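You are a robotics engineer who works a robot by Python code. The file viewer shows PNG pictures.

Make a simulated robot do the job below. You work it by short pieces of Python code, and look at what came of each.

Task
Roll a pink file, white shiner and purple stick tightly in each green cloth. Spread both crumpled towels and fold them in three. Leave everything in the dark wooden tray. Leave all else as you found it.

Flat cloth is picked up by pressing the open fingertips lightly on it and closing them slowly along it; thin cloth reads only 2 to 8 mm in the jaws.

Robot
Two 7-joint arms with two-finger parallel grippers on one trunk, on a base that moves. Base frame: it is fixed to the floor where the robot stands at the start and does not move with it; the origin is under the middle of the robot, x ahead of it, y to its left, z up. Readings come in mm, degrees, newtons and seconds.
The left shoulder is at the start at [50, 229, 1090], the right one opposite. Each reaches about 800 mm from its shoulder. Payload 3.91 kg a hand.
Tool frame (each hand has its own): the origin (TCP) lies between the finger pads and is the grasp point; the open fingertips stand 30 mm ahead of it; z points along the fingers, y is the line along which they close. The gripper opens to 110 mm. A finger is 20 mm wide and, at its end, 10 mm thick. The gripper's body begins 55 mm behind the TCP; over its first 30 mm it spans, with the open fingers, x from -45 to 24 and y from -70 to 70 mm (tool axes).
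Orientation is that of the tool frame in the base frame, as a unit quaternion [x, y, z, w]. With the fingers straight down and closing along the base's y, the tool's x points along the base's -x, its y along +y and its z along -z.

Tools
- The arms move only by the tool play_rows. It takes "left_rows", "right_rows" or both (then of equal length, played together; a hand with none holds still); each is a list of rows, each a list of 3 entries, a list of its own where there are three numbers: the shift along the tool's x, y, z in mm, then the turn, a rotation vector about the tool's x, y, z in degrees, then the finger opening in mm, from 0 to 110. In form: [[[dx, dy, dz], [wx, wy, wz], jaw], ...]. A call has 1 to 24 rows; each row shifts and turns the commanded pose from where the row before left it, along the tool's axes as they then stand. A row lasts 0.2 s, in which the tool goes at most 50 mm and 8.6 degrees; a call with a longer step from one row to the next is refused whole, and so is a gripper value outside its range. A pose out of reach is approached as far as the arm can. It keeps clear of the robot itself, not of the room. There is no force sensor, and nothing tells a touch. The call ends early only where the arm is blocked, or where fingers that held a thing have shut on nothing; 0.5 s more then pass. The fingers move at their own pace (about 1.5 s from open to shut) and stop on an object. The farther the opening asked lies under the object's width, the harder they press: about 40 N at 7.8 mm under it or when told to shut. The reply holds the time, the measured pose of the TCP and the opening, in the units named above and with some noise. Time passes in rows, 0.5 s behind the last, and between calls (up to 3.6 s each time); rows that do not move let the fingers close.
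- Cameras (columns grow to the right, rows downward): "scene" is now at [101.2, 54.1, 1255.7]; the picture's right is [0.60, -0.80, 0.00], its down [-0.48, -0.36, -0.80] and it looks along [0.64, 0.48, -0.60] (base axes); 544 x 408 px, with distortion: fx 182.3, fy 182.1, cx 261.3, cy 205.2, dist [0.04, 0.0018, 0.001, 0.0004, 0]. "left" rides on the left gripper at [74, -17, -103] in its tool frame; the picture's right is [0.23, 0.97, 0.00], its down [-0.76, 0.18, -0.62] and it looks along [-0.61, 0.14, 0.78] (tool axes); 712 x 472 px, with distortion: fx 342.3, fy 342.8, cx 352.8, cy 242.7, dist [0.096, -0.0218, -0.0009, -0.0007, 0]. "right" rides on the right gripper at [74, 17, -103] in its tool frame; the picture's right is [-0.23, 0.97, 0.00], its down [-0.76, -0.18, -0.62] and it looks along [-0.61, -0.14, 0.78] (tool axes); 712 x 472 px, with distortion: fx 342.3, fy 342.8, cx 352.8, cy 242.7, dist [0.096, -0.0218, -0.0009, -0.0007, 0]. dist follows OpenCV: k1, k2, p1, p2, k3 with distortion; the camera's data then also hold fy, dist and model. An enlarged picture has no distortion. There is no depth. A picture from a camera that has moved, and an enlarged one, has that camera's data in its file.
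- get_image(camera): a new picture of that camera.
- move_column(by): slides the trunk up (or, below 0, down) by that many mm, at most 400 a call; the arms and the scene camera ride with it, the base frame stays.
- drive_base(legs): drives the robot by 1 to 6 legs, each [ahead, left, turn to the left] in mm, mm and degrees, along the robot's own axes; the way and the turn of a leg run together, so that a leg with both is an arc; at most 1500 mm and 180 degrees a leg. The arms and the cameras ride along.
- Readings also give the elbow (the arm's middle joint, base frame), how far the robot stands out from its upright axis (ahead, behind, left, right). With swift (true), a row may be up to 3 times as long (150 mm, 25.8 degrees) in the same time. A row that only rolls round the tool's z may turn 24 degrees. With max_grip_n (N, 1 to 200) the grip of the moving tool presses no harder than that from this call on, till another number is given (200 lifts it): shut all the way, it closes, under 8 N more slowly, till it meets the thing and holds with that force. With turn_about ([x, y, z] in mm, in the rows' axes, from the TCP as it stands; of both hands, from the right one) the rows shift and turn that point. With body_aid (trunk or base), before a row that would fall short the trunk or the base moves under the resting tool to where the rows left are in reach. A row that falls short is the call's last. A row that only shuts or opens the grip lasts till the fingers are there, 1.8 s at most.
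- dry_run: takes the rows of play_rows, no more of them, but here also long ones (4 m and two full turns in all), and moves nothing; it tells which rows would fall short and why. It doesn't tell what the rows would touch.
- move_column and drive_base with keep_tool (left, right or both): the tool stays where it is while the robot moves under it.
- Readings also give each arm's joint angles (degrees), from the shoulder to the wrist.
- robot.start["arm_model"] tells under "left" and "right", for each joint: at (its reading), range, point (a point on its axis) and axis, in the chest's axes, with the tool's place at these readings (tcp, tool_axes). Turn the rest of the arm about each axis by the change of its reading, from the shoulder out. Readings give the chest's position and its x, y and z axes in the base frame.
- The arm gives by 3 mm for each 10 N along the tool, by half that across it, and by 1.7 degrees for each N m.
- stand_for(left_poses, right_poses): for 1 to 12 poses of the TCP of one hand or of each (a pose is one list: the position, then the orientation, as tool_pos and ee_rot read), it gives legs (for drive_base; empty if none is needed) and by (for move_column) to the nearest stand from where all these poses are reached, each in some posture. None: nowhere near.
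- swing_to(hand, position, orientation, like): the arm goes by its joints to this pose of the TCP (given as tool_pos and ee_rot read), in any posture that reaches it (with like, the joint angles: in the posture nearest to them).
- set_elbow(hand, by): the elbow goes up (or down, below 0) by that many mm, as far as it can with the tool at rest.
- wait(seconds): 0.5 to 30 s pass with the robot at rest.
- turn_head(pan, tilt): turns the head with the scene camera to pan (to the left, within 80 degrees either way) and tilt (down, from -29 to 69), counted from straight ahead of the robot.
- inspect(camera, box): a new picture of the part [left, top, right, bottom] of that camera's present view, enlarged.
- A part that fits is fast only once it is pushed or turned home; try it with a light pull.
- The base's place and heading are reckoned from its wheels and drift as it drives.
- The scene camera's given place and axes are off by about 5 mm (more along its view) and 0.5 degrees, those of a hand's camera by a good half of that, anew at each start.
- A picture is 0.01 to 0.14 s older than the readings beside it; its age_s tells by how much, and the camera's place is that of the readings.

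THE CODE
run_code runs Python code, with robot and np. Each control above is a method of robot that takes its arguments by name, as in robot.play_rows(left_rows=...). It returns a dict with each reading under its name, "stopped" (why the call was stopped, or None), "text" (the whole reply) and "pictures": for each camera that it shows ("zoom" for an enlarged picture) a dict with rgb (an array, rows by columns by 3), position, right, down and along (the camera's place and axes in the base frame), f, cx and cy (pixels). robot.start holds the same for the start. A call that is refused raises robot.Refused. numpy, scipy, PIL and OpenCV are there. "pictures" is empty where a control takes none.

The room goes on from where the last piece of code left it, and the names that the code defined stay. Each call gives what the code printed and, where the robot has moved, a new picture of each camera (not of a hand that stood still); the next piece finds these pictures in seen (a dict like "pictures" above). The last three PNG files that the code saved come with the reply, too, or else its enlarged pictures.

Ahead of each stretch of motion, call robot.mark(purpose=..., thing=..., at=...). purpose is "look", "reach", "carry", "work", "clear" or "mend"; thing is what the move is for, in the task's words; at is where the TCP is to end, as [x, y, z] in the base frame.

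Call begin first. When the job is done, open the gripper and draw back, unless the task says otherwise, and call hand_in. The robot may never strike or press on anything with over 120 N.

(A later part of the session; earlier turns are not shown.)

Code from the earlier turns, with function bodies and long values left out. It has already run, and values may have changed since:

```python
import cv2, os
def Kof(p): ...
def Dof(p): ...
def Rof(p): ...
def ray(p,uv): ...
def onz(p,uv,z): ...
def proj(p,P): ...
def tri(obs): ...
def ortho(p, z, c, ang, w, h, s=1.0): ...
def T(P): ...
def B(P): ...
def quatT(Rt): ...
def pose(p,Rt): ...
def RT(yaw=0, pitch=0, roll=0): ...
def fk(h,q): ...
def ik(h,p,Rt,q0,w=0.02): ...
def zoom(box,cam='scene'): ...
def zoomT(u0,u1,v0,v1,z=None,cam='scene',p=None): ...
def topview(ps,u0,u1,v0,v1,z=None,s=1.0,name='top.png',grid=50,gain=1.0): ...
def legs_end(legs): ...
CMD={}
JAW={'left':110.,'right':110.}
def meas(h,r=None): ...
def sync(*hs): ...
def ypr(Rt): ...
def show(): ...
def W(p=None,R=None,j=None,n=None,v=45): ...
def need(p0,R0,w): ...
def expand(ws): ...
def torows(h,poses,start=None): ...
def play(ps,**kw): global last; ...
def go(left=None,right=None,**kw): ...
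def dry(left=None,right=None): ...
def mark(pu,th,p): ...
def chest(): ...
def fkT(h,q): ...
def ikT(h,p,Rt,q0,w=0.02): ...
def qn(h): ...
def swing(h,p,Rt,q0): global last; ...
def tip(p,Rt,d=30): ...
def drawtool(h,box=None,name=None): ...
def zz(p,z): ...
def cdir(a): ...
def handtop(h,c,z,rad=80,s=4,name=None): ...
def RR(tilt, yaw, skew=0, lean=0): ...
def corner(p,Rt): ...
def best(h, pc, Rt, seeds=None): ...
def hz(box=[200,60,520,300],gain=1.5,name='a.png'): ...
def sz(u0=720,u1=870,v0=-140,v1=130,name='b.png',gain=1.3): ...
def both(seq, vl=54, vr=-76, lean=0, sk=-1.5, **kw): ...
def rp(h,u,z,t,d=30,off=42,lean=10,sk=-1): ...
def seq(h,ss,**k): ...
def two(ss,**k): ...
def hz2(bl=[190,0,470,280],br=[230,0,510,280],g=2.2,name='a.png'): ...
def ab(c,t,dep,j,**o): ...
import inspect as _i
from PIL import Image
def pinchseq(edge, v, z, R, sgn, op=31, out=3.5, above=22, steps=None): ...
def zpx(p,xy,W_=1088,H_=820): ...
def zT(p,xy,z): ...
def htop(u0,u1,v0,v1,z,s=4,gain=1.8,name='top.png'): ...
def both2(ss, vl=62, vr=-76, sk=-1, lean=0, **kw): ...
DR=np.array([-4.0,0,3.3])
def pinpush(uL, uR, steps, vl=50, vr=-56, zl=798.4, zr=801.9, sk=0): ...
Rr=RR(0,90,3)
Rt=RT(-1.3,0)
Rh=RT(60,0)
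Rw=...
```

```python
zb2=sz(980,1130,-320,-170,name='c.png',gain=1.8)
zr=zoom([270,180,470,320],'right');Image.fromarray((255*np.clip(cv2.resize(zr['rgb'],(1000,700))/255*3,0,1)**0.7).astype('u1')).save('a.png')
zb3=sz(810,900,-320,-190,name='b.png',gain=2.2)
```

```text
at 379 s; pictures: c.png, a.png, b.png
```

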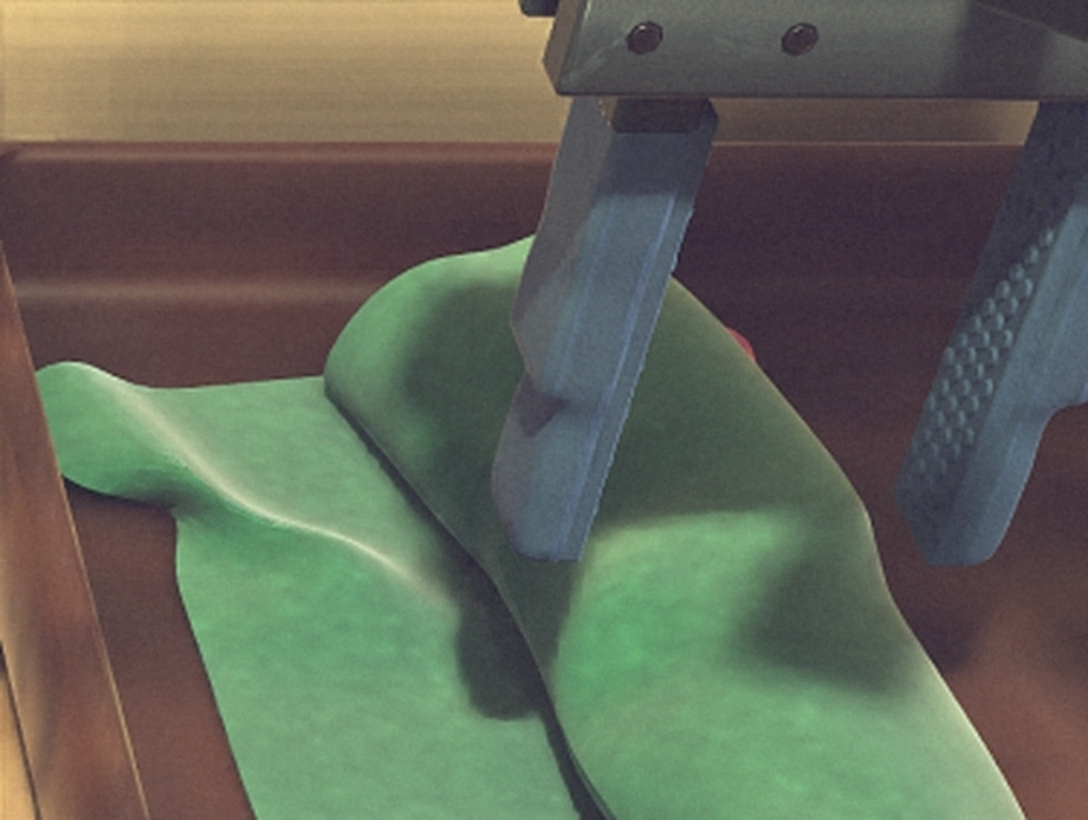

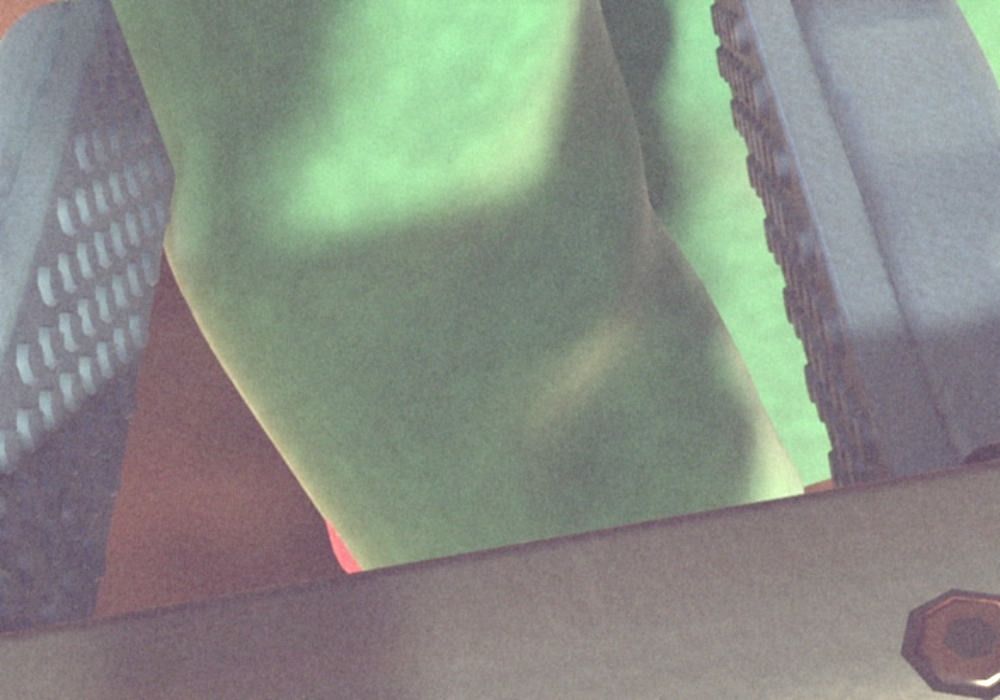

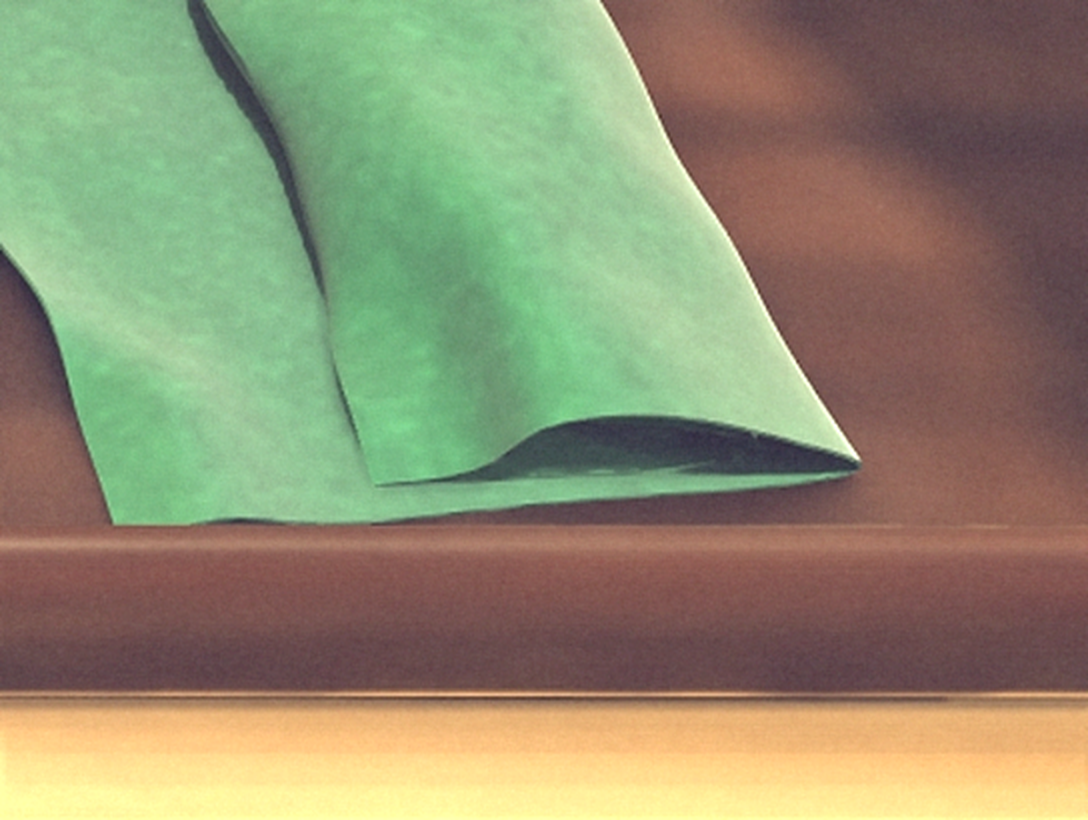

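```python
mark('work','green roll',[960,-272,855])
go(right=[W(tip([960,-272,842],Rt),Rt,16,n=3)])
for z in (832,828,825,822,819):
    go(right=[W(tip([960,-272,z],Rt),Rt,16,n=1)])
    er=meas('right')[0]-CMD['right'][0];print(z,er)
    if er[2]>1.5: break
zb=sz(780,1130,-380,-80)
handtop('right',(960,-250),820,rad=80,s=5,name='a.png')
```

```text
832 [0.5 0.6 1.9]
at 381 s; pictures: scene, right, b.png, a.png
```

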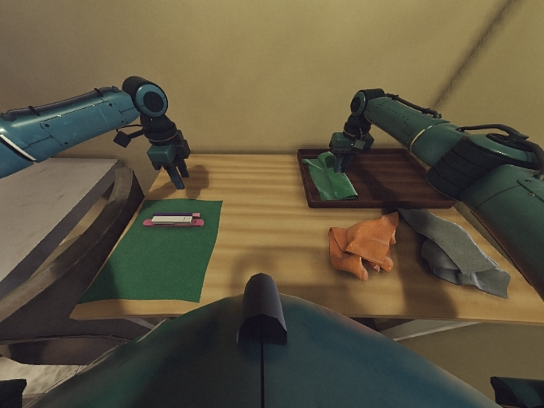

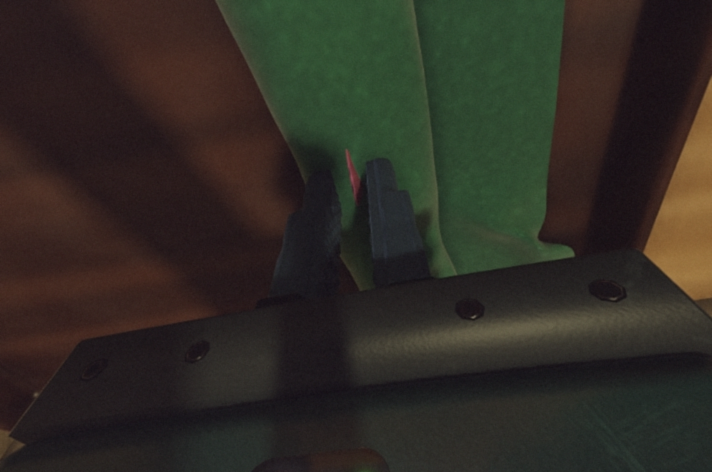

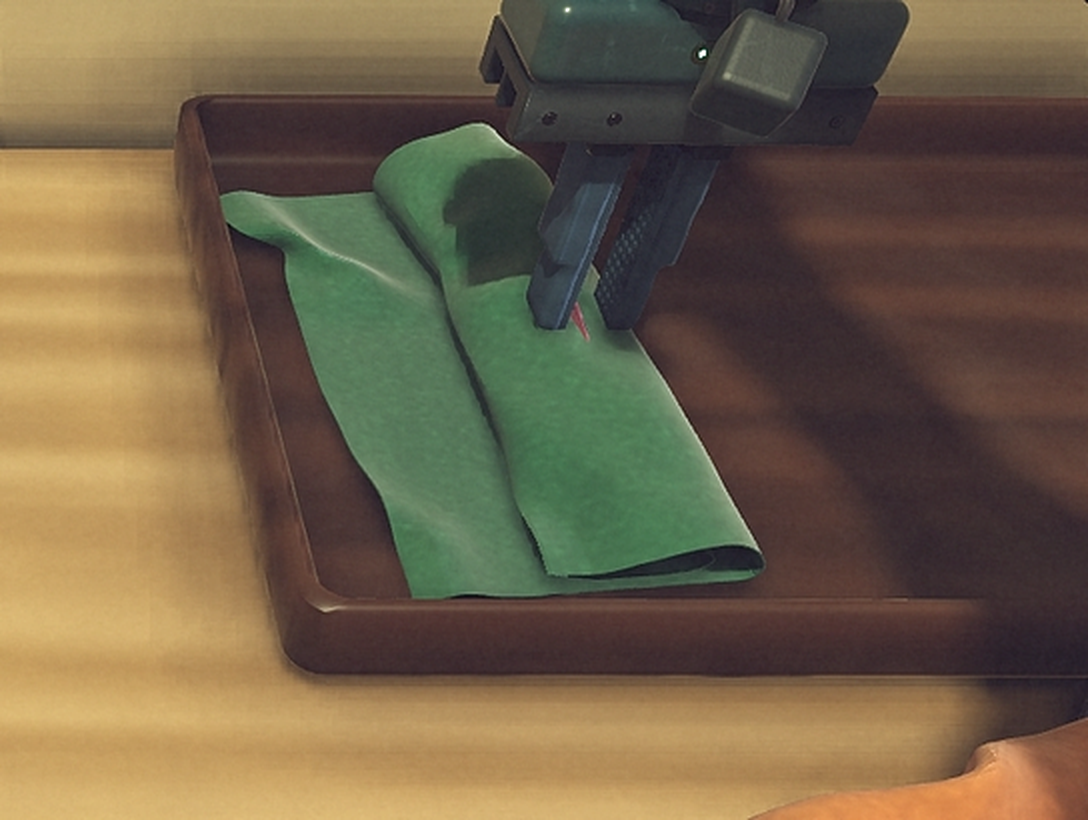

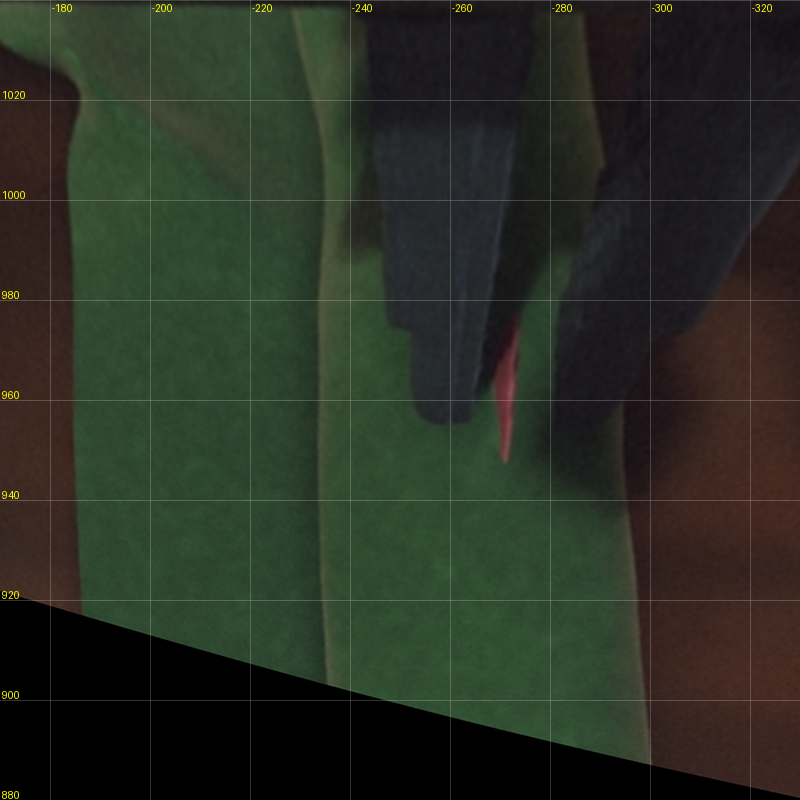

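```python
go(right=[W(tip([960,-258,833],Rt),Rt,16,n=2),W(tip([960,-243,833],Rt),Rt,16,n=2),W(tip([960,-228,832],Rt),Rt,16,n=2)])
show()
zb=sz(780,1130,-380,-80)
handtop('right',(960,-230),820,rad=80,s=5,name='a.png')
```

```text
left [850.9 229.9 910.1] ypr [-89.9  -0.1   0.1] gap 41.1 err [ 0.9 -0.1  0.1] q [ 86.  41. -82.  85.  86. -95. -46.] elb [ 622.  424. 1074.]
right [ 959.6 -227.2  862.8] ypr [-1.3  0.2 -0.2] gap 16.9 err [-0.4  0.8  0.8] q [ 84.  18. -84.  36.  83. -88.  19.] elb [ 667. -299. 1063.]
t 383.1 stopped None chest [ 320.9   10.3 1089.8]
at 383 s; pictures: scene, right, b.png, a.png
```

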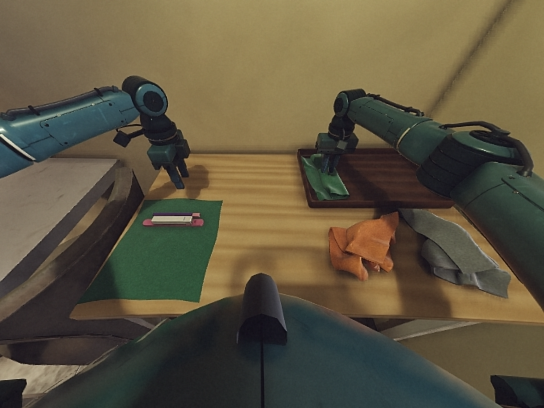

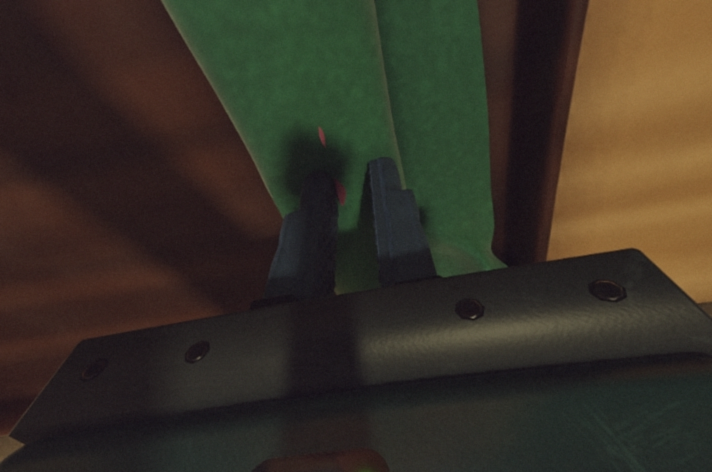

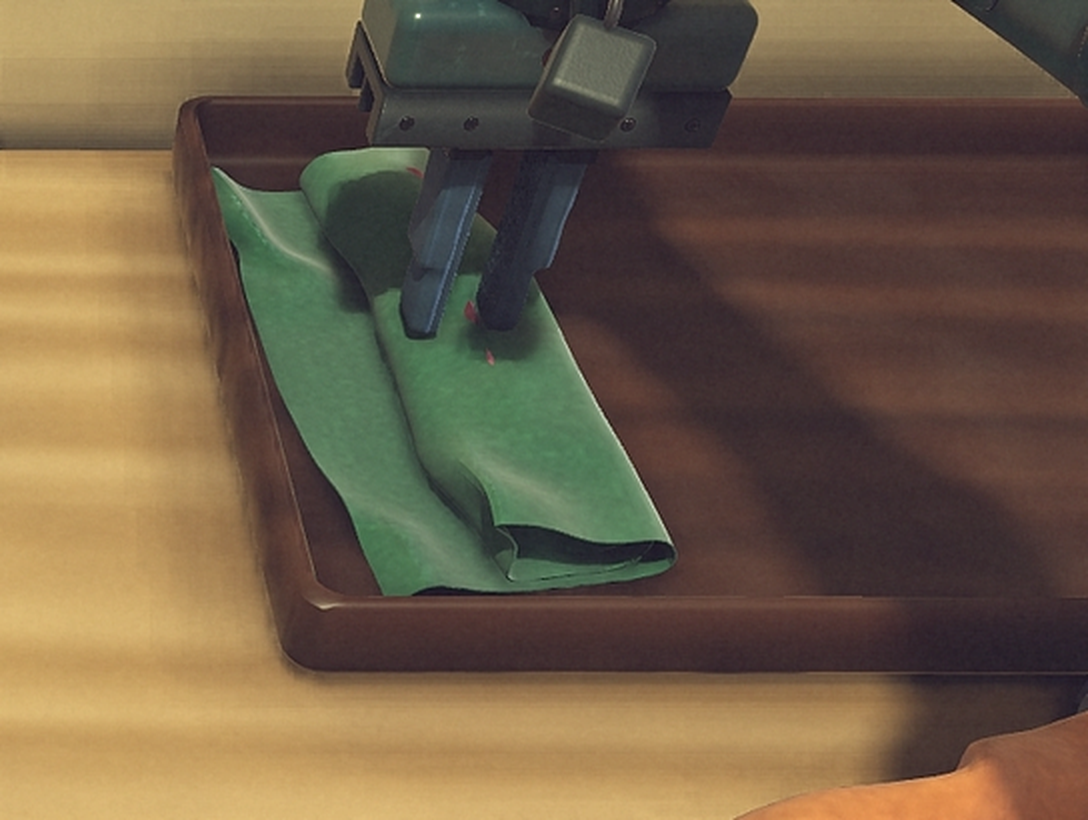

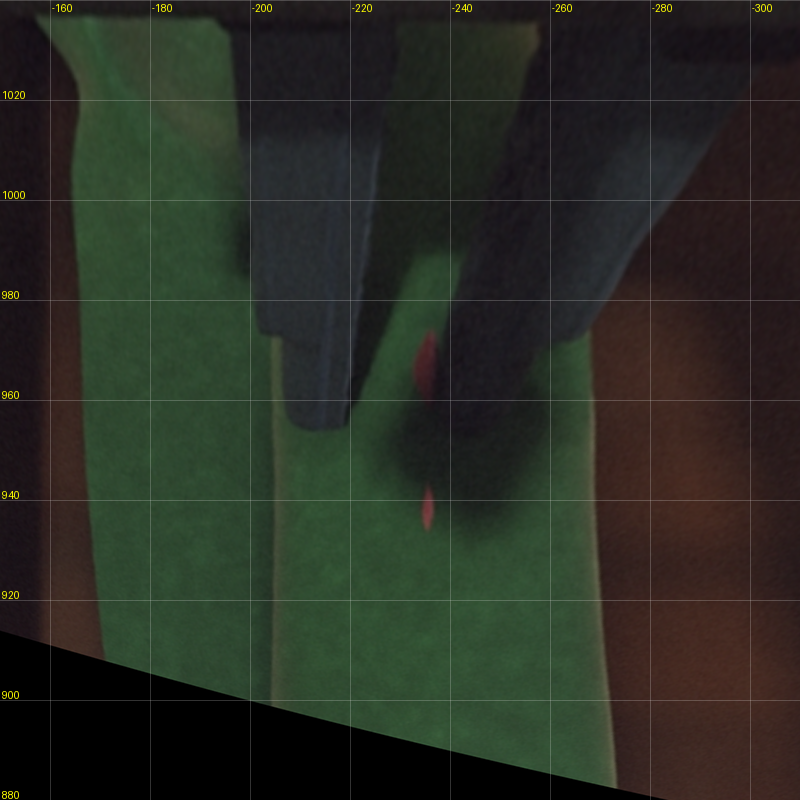

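```python
Rp9=RT(88.7,0);Rp4=RT(45,0)
mark('work','green roll',[958,-215,842])
Rw=[W(tip([958,-230,850],Rt),Rt,60,n=1),W(tip([955,-270,855],Rp4),Rp4,90,n=2),W(tip([955,-292,840],Rp9),Rp9,90,n=2),W(tip([955,-292,811.5],Rp9),Rp9,90,n=2),W(tip([955,-262,811.5],Rp9),Rp9,90,n=2),W(tip([955,-238,811.5],Rp9),Rp9,90,n=2)]
go(right=Rw)
show()
zb=sz(780,1130,-380,-80)
handtop('right',(960,-200),820,rad=130,s=3.5,name='a.png')
```

```text
left [850.8 230.1 910.2] ypr [-89.9  -0.1   0.1] gap 41.1 err [0.8 0.1 0.2] q [ 86.  41. -82.  85.  86. -95. -46.] elb [ 622.  424. 1074.]
right [ 955.4 -237.7  842.5] ypr [88.8 -0.3 -0. ] gap 90.2 err [0.4 0.3 1. ] q [ 83.  20. -86.  38.  85. -86. -71.] elb [ 665. -308. 1056.]
t 387.2 stopped None chest [ 320.9   10.3 1090. ]
at 387 s; pictures: scene, right, b.png, a.png
```

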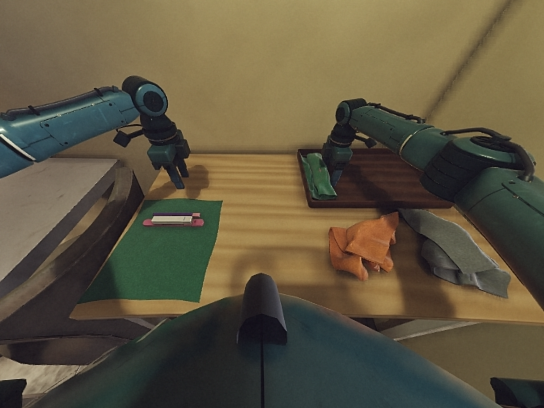

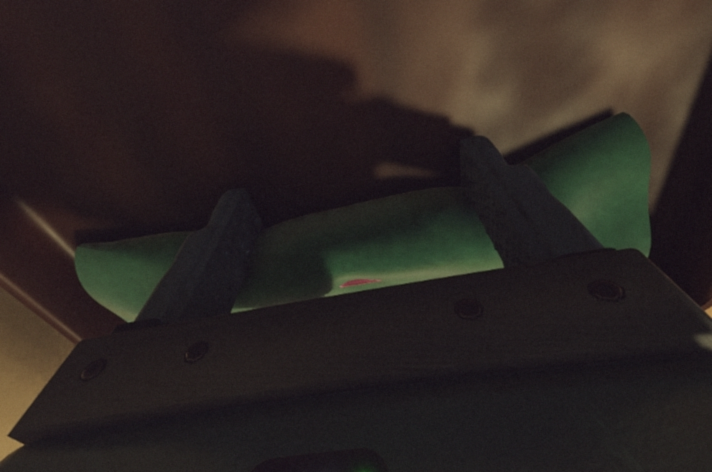

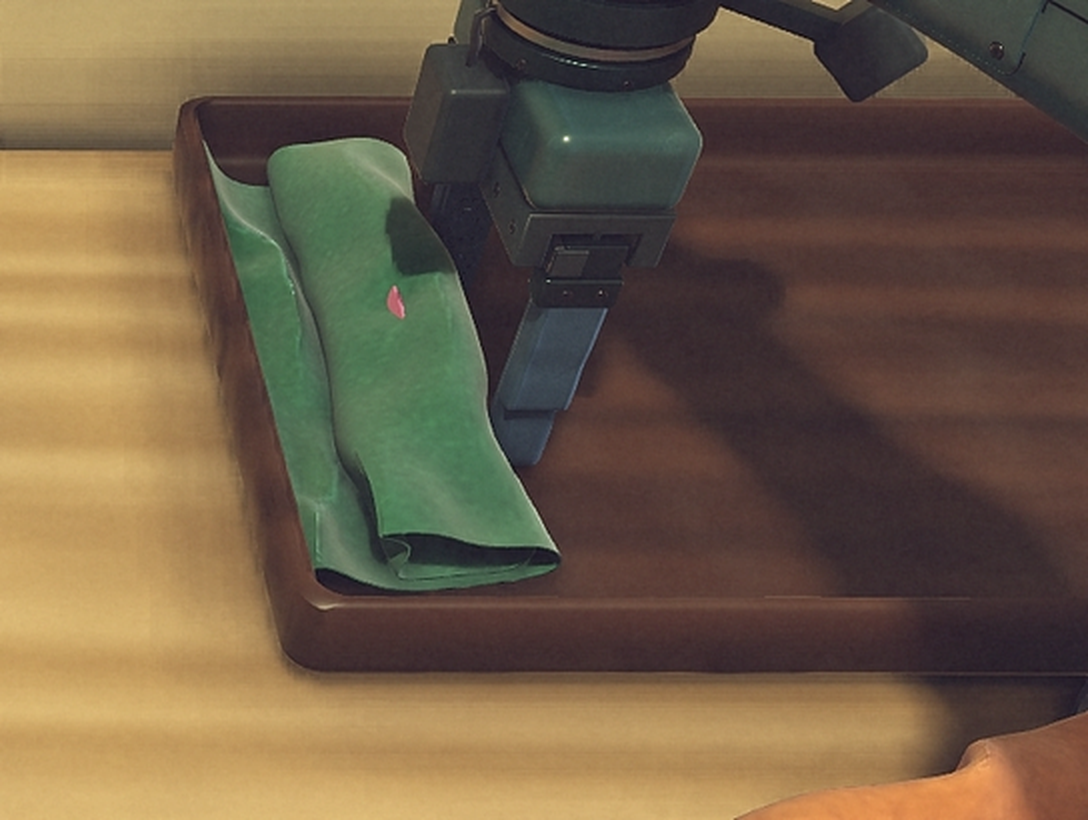

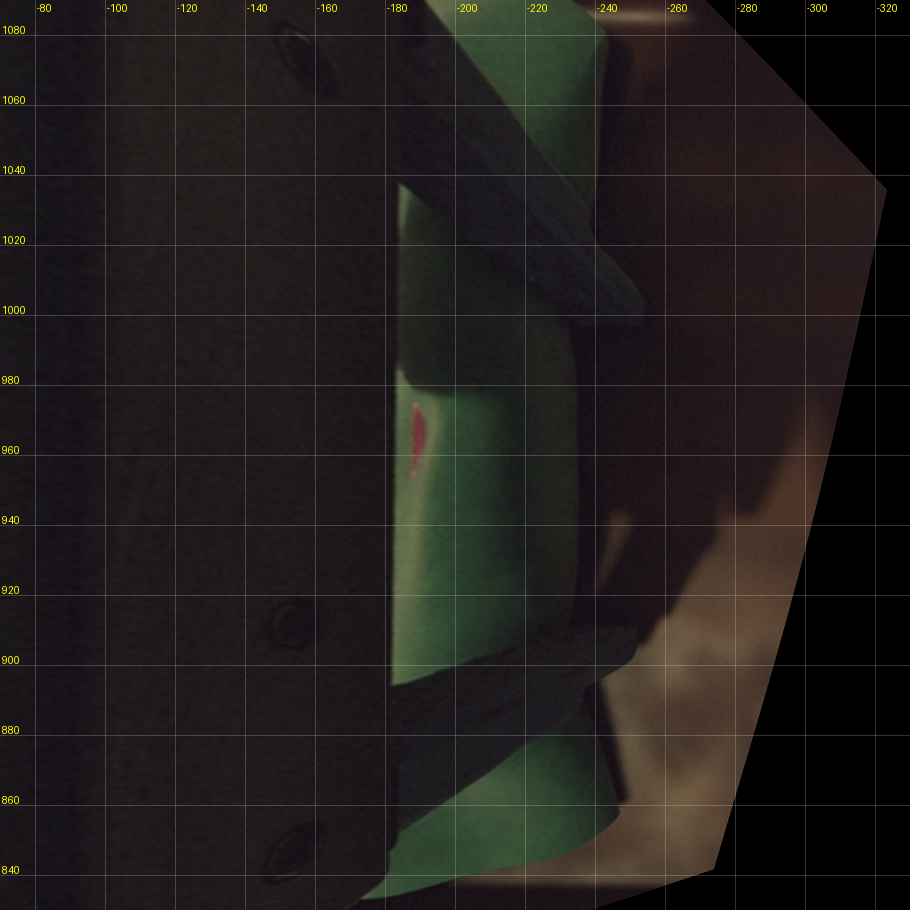

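```python
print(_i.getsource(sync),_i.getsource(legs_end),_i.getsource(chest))
Ra=RR(0,-90,-1.5);Rb=RR(0,90,-1.5)
mark('clear','green roll',[850,-60,920])
go(right=[W(tip([955,-250,815],Rp9),Rp9,90,n=1),W(tip([950,-250,880],Rb),Rb,60,n=2),W(tip([860,-40,890],Rb),Rb,34,n=5)],
   left=[W(n=1),W(tip([840,190,880],Ra),Ra,30,n=2),W(tip([813,116,870],Ra),Ra,30,n=5)])
mark('reach','purple stick',[792,256,900])
last=robot.drive_base(legs=[[-21,140,0]]);print(last['text'][:900]);sync('left','right');show()
```

```text
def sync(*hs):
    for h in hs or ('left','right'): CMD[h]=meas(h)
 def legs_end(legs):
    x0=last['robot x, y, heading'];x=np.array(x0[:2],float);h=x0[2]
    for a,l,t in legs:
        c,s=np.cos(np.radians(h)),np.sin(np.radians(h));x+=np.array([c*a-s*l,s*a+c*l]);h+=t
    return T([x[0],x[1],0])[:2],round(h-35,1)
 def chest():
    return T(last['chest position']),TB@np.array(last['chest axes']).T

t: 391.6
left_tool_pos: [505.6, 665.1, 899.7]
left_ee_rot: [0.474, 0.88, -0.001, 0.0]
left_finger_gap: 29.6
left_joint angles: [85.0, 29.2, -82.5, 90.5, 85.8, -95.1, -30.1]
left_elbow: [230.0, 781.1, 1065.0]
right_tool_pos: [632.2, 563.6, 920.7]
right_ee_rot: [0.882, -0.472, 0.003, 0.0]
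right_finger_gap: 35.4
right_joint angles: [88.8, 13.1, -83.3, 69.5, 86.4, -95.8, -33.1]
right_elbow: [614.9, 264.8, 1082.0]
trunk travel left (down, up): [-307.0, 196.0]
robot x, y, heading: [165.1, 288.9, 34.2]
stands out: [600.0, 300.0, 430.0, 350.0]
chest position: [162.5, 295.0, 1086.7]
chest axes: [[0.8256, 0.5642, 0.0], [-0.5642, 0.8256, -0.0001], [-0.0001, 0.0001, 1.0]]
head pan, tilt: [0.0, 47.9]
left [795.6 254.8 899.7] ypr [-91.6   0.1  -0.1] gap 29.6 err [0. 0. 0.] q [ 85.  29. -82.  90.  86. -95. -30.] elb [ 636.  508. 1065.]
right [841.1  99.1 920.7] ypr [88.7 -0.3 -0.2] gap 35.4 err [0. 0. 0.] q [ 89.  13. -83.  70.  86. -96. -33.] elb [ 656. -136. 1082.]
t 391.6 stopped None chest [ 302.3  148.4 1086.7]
at 392 s; pictures: scene, right, left
```

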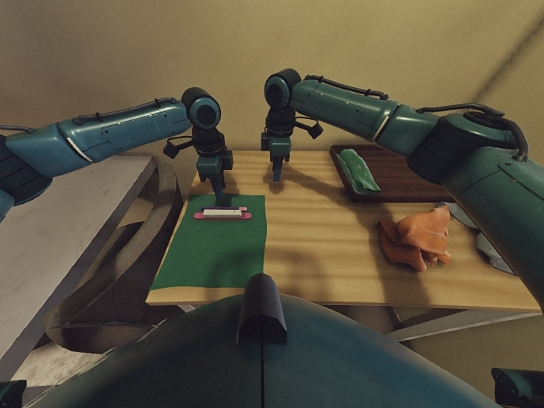

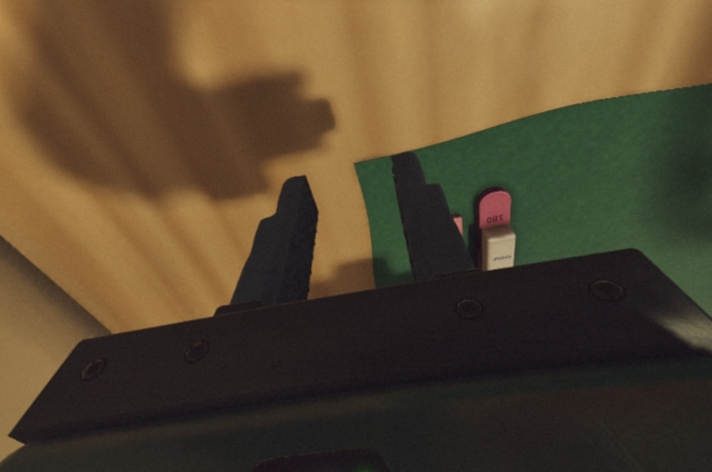

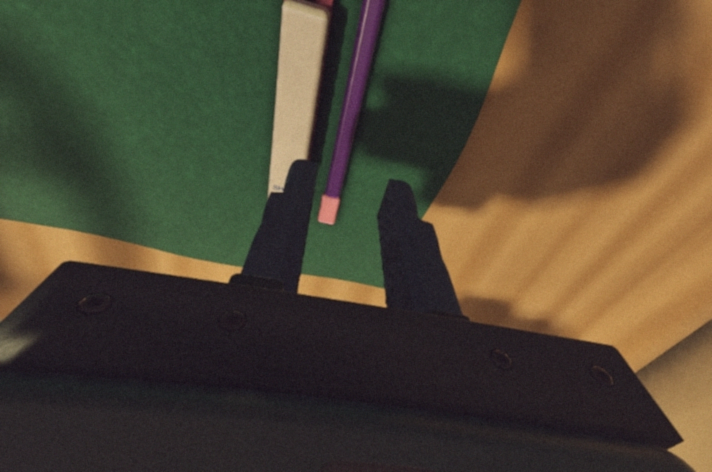

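```python
zb=sz(700,880,110,410)
topview([zb],700,880,110,410,z=806,s=3.5,grid=20,name='top.png')
a=handtop('left',(790,256),809.5,rad=100,s=4);b=handtop('left',(790,256),821.5,rad=100,s=4)
Image.fromarray(np.clip(np.hstack([a,b])*1.4,0,255).astype('u1')).save('a.png')
```

```text
at 392 s; pictures: b.png, top.png, a.png
```

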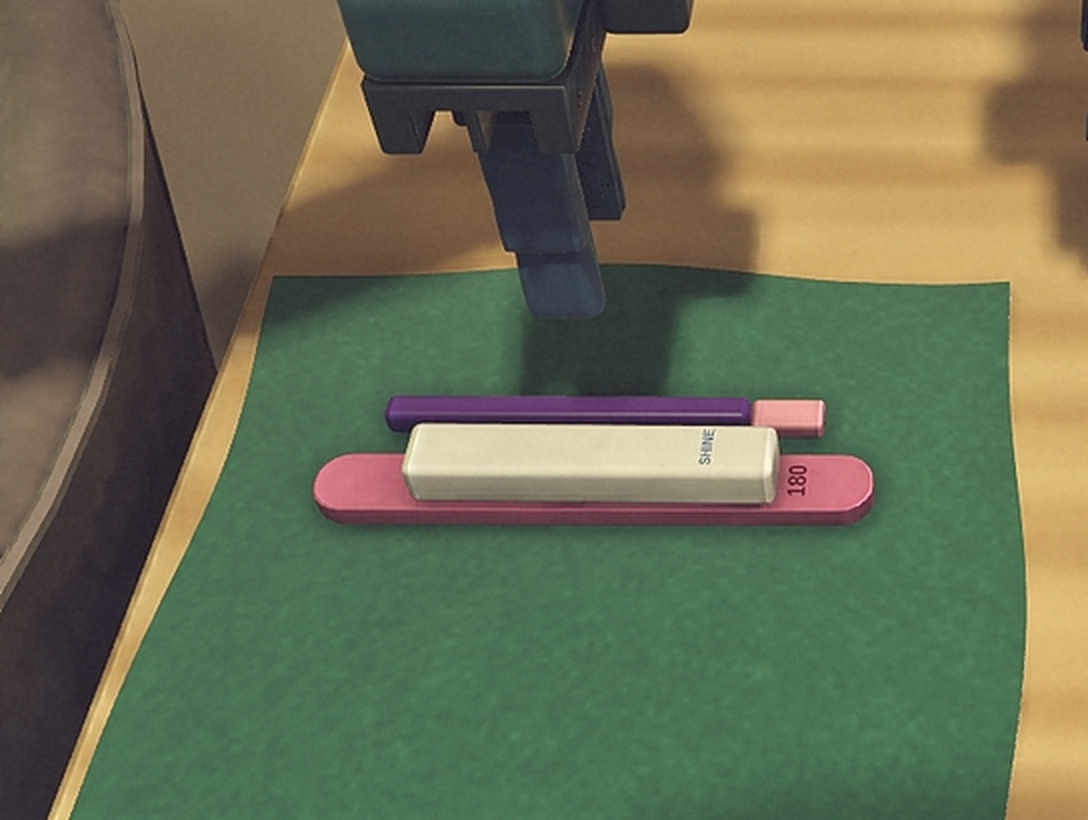

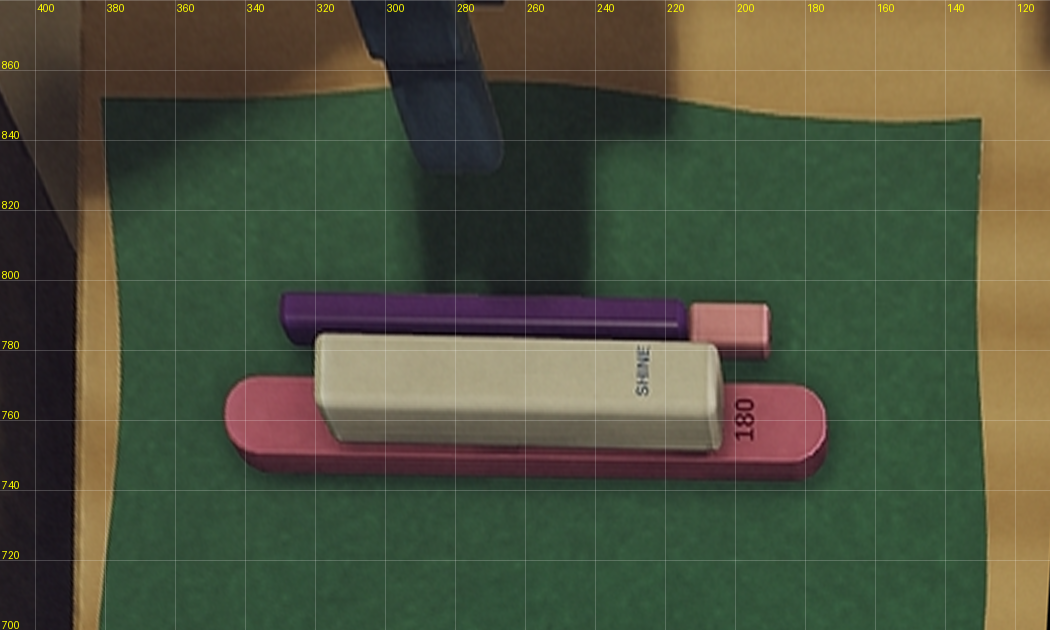

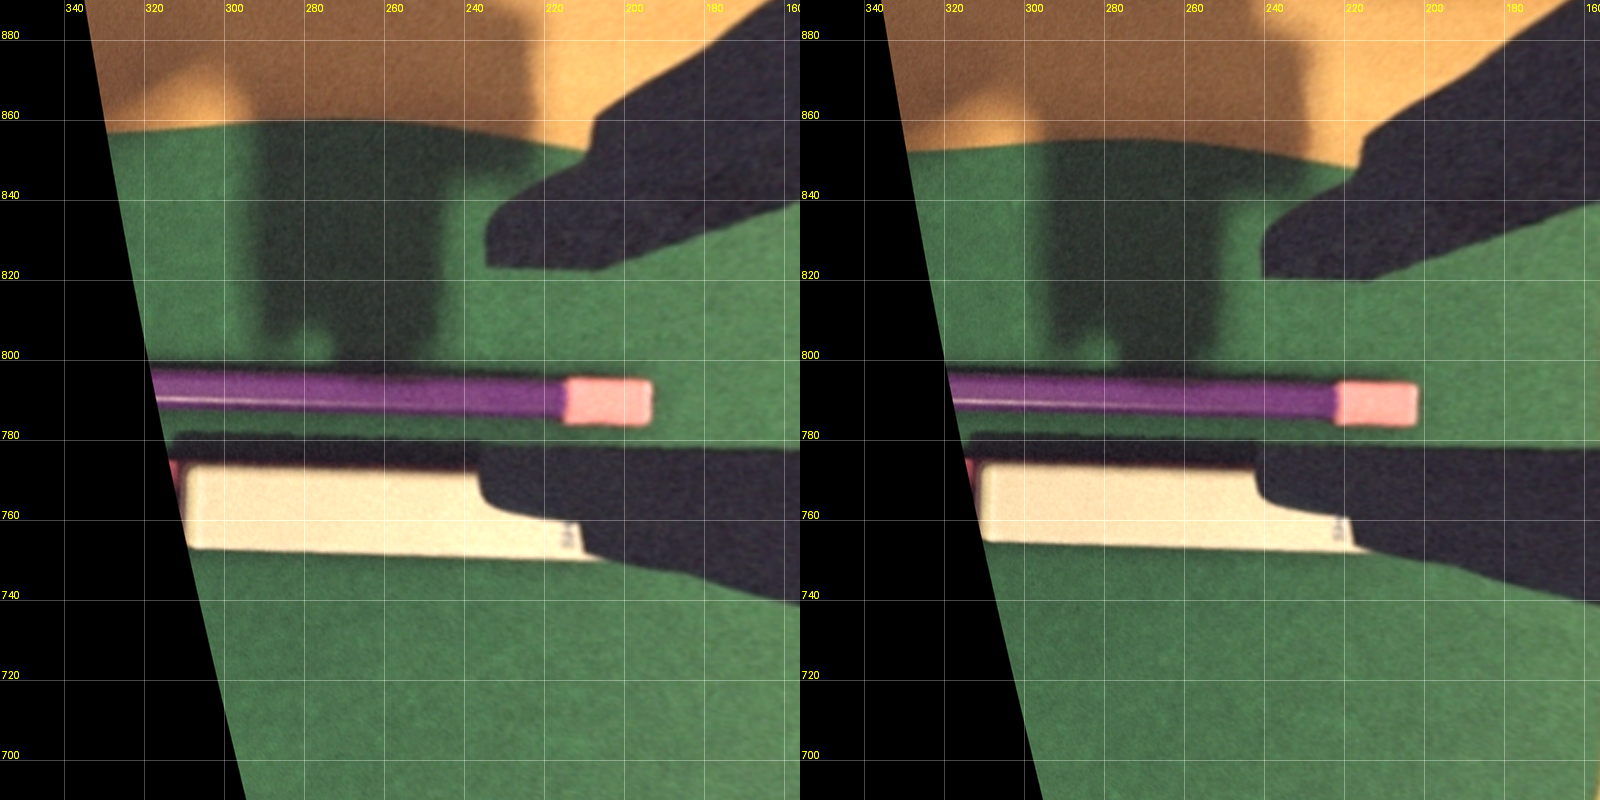

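```python
Ra=RR(0,-90,-1.5);Rb=RR(0,90,-1.5)
mark('reach','purple stick',[792,260,833])
go(left=[W(tip([792.2,260,832],Ra),Ra,15,n=2),W(tip([792.2,260,815],Ra),Ra,15,n=1)],right=[W(tip([840,120,880],Rb),Rb,32,n=2),W(n=1)],max_grip_n=10)
show()
handtop('left',(785,262),812,rad=50,s=8,name='a.png')
```

```text
left [791.7 260.  844.7] ypr [-91.5  -0.1  -0.1] gap 14.8 err [-0.5  0.  -0.3] q [ 80.  30. -85.  91.  81. -90. -30.] elb [ 630.  512. 1038.]
right [840.2 119.3 911.1] ypr [88.6 -0.2 -0.1] gap 32.2 err [ 0.2 -0.7  1.1] q [ 88.  10. -84.  67.  86. -95. -32.] elb [ 658. -119. 1077.]
t 393.4 stopped None chest [ 302.3  148.6 1086.6]
at 393 s; pictures: scene, right, left, a.png
```

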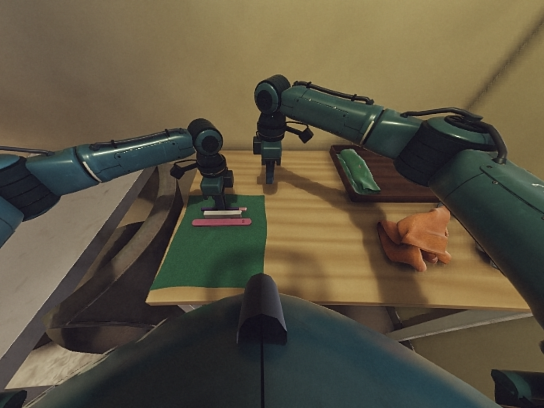

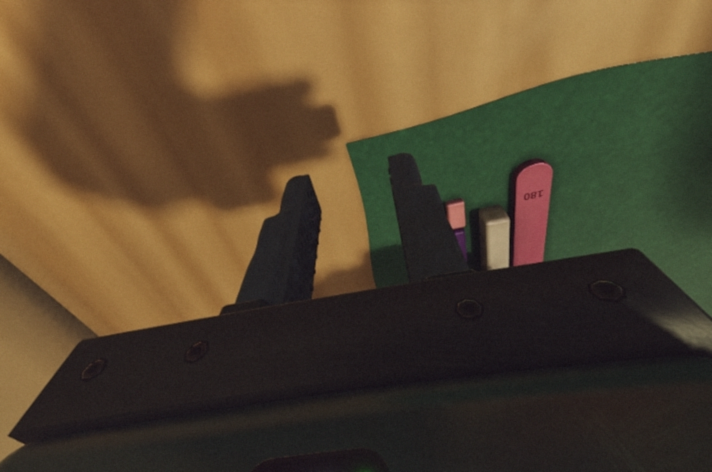

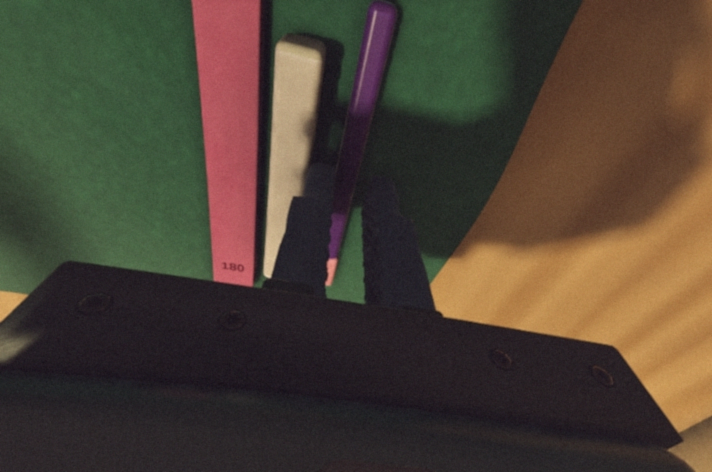

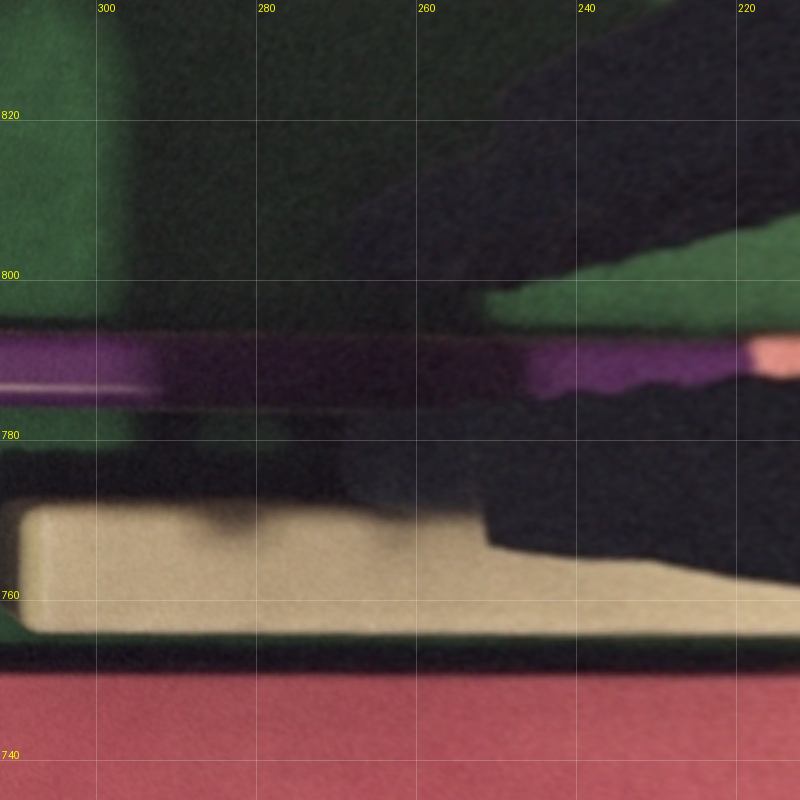

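```python
def Lw(u,z,t=0,j=None,n=None,v=260,sk=-1.0):
    A=RR(t,-90,sk);return W(tip([u,v,z],A),A,j,n=n)
mark('mend','white shiner',[764,260,844])
go(left=[Lw(790,828,0,23,1),Lw(763.8,828,0,23,2,sk=0),Lw(763.8,813.5,0,23,2,sk=0),W(j=5,n=4)],max_grip_n=14)
show()
handtop('left',(760,262),815,rad=50,s=8,name='a.png')
zb=sz(700,880,110,410)
```

```text
left [763.5 260.1 843.2] ypr [-89.9   0.    0.2] gap 15.3 err [-0.3  0.1 -0.3] q [ 78.  33. -84.  99.  80. -91. -24.] elb [ 622.  526. 1034.]
right [840.  119.5 911. ] ypr [88.7 -0.2 -0.1] gap 32.2 err [ 0.  -0.5  1. ] q [ 88.  10. -84.  67.  86. -95. -32.] elb [ 659. -118. 1077.]
t 396.5 stopped None chest [ 302.3  148.6 1086.7]
at 397 s; pictures: scene, left, a.png, b.png
```

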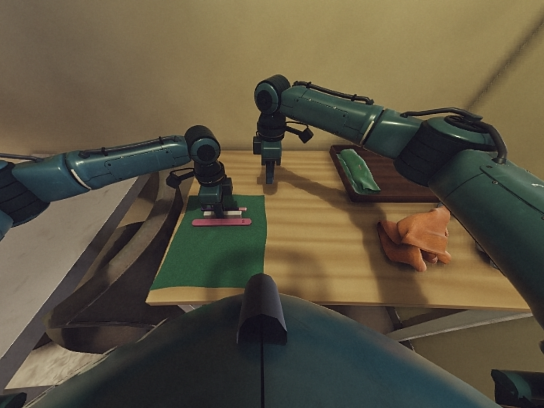

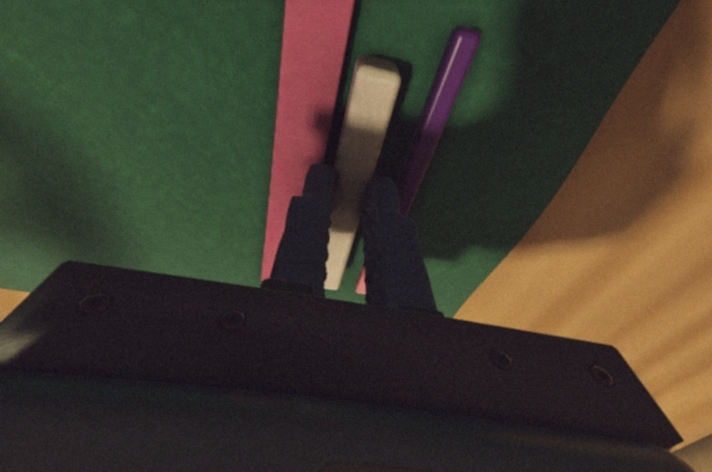

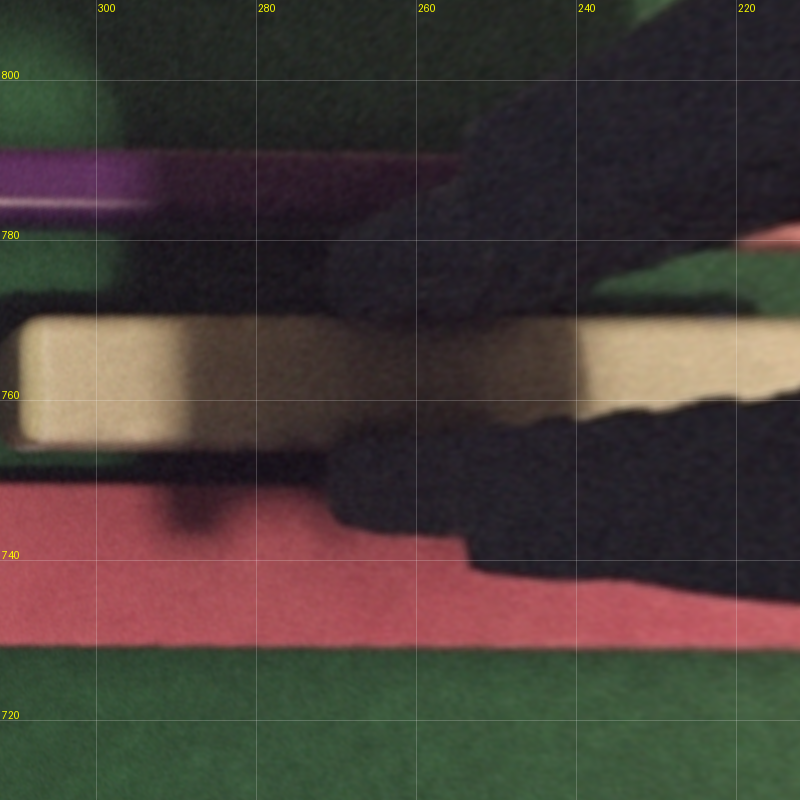

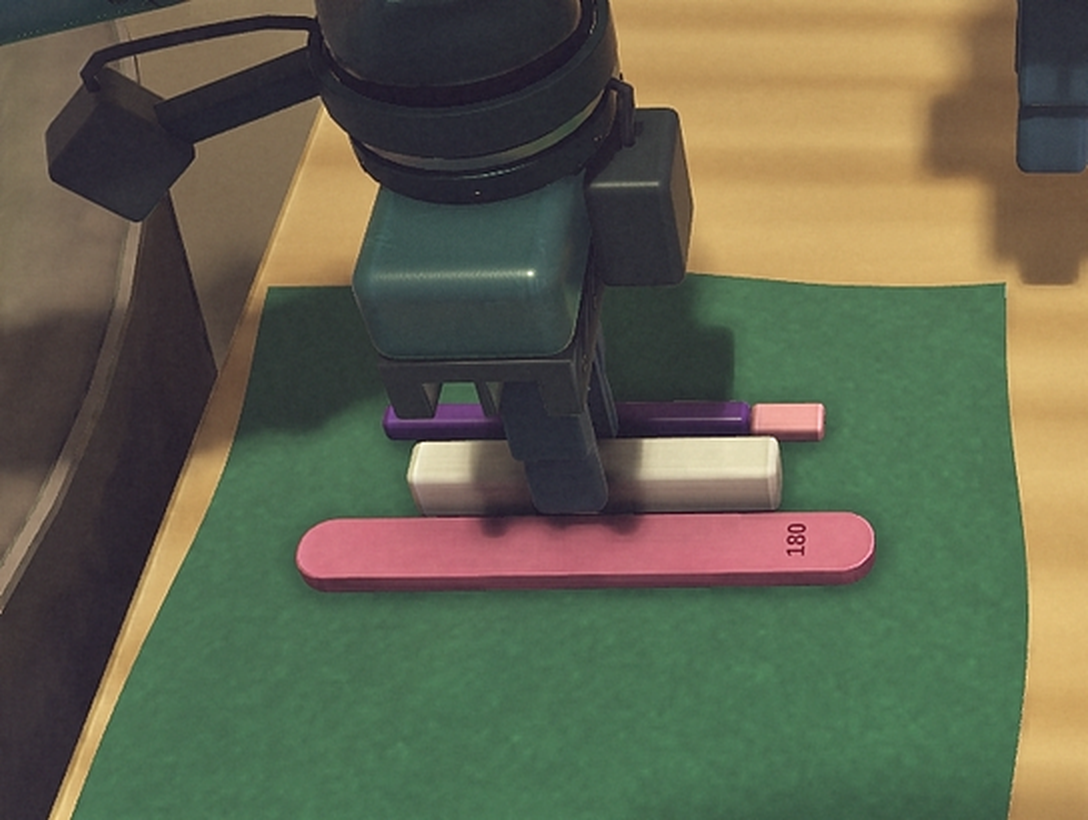

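```python
import inspect as _i
print(CMD, JAW, DR)
show()
```

```text
{'left': (array([763.8, 260. , 843.5]), array([[-0.,  1.,  0.],
       [ 1.,  0.,  0.],
       [ 0.,  0., -1.]])), 'right': (array([840., 120., 910.]), array([[-0., -1.,  0.],
       [-1.,  0.,  0.],
       [ 0.,  0., -1.]]))} {'left': 5, 'right': 32} [-4.   0.   3.3]
left [763.5 260.1 843.2] ypr [-89.9   0.    0.2] gap 15.3 err [-0.3  0.1 -0.3] q [ 78.  33. -84.  99.  80. -91. -24.] elb [ 622.  526. 1034.]
right [840.  119.5 911. ] ypr [88.7 -0.2 -0.1] gap 32.2 err [ 0.  -0.5  1. ] q [ 88.  10. -84.  67.  86. -95. -32.] elb [ 659. -118. 1077.]
t 396.5 stopped None chest [ 302.3  148.6 1086.7]
at 397 s; pictures: none, as the robot has not moved
```

```python
p=robot.get_image(camera='scene')['pictures']['scene']
Image.fromarray(p['rgb']).resize((1088,816),Image.LANCZOS).save('s.png')
zb=sz(690,880,120,400)
pl=robot.get_image(camera='left')['pictures']['left']
Image.fromarray((255*np.clip(pl['rgb']/255.*1.6,0,1)**0.85).astype('u1')).resize((1068,708),Image.LANCZOS).save('a.png')
```

```text
at 397 s; pictures: s.png, b.png, a.png
```

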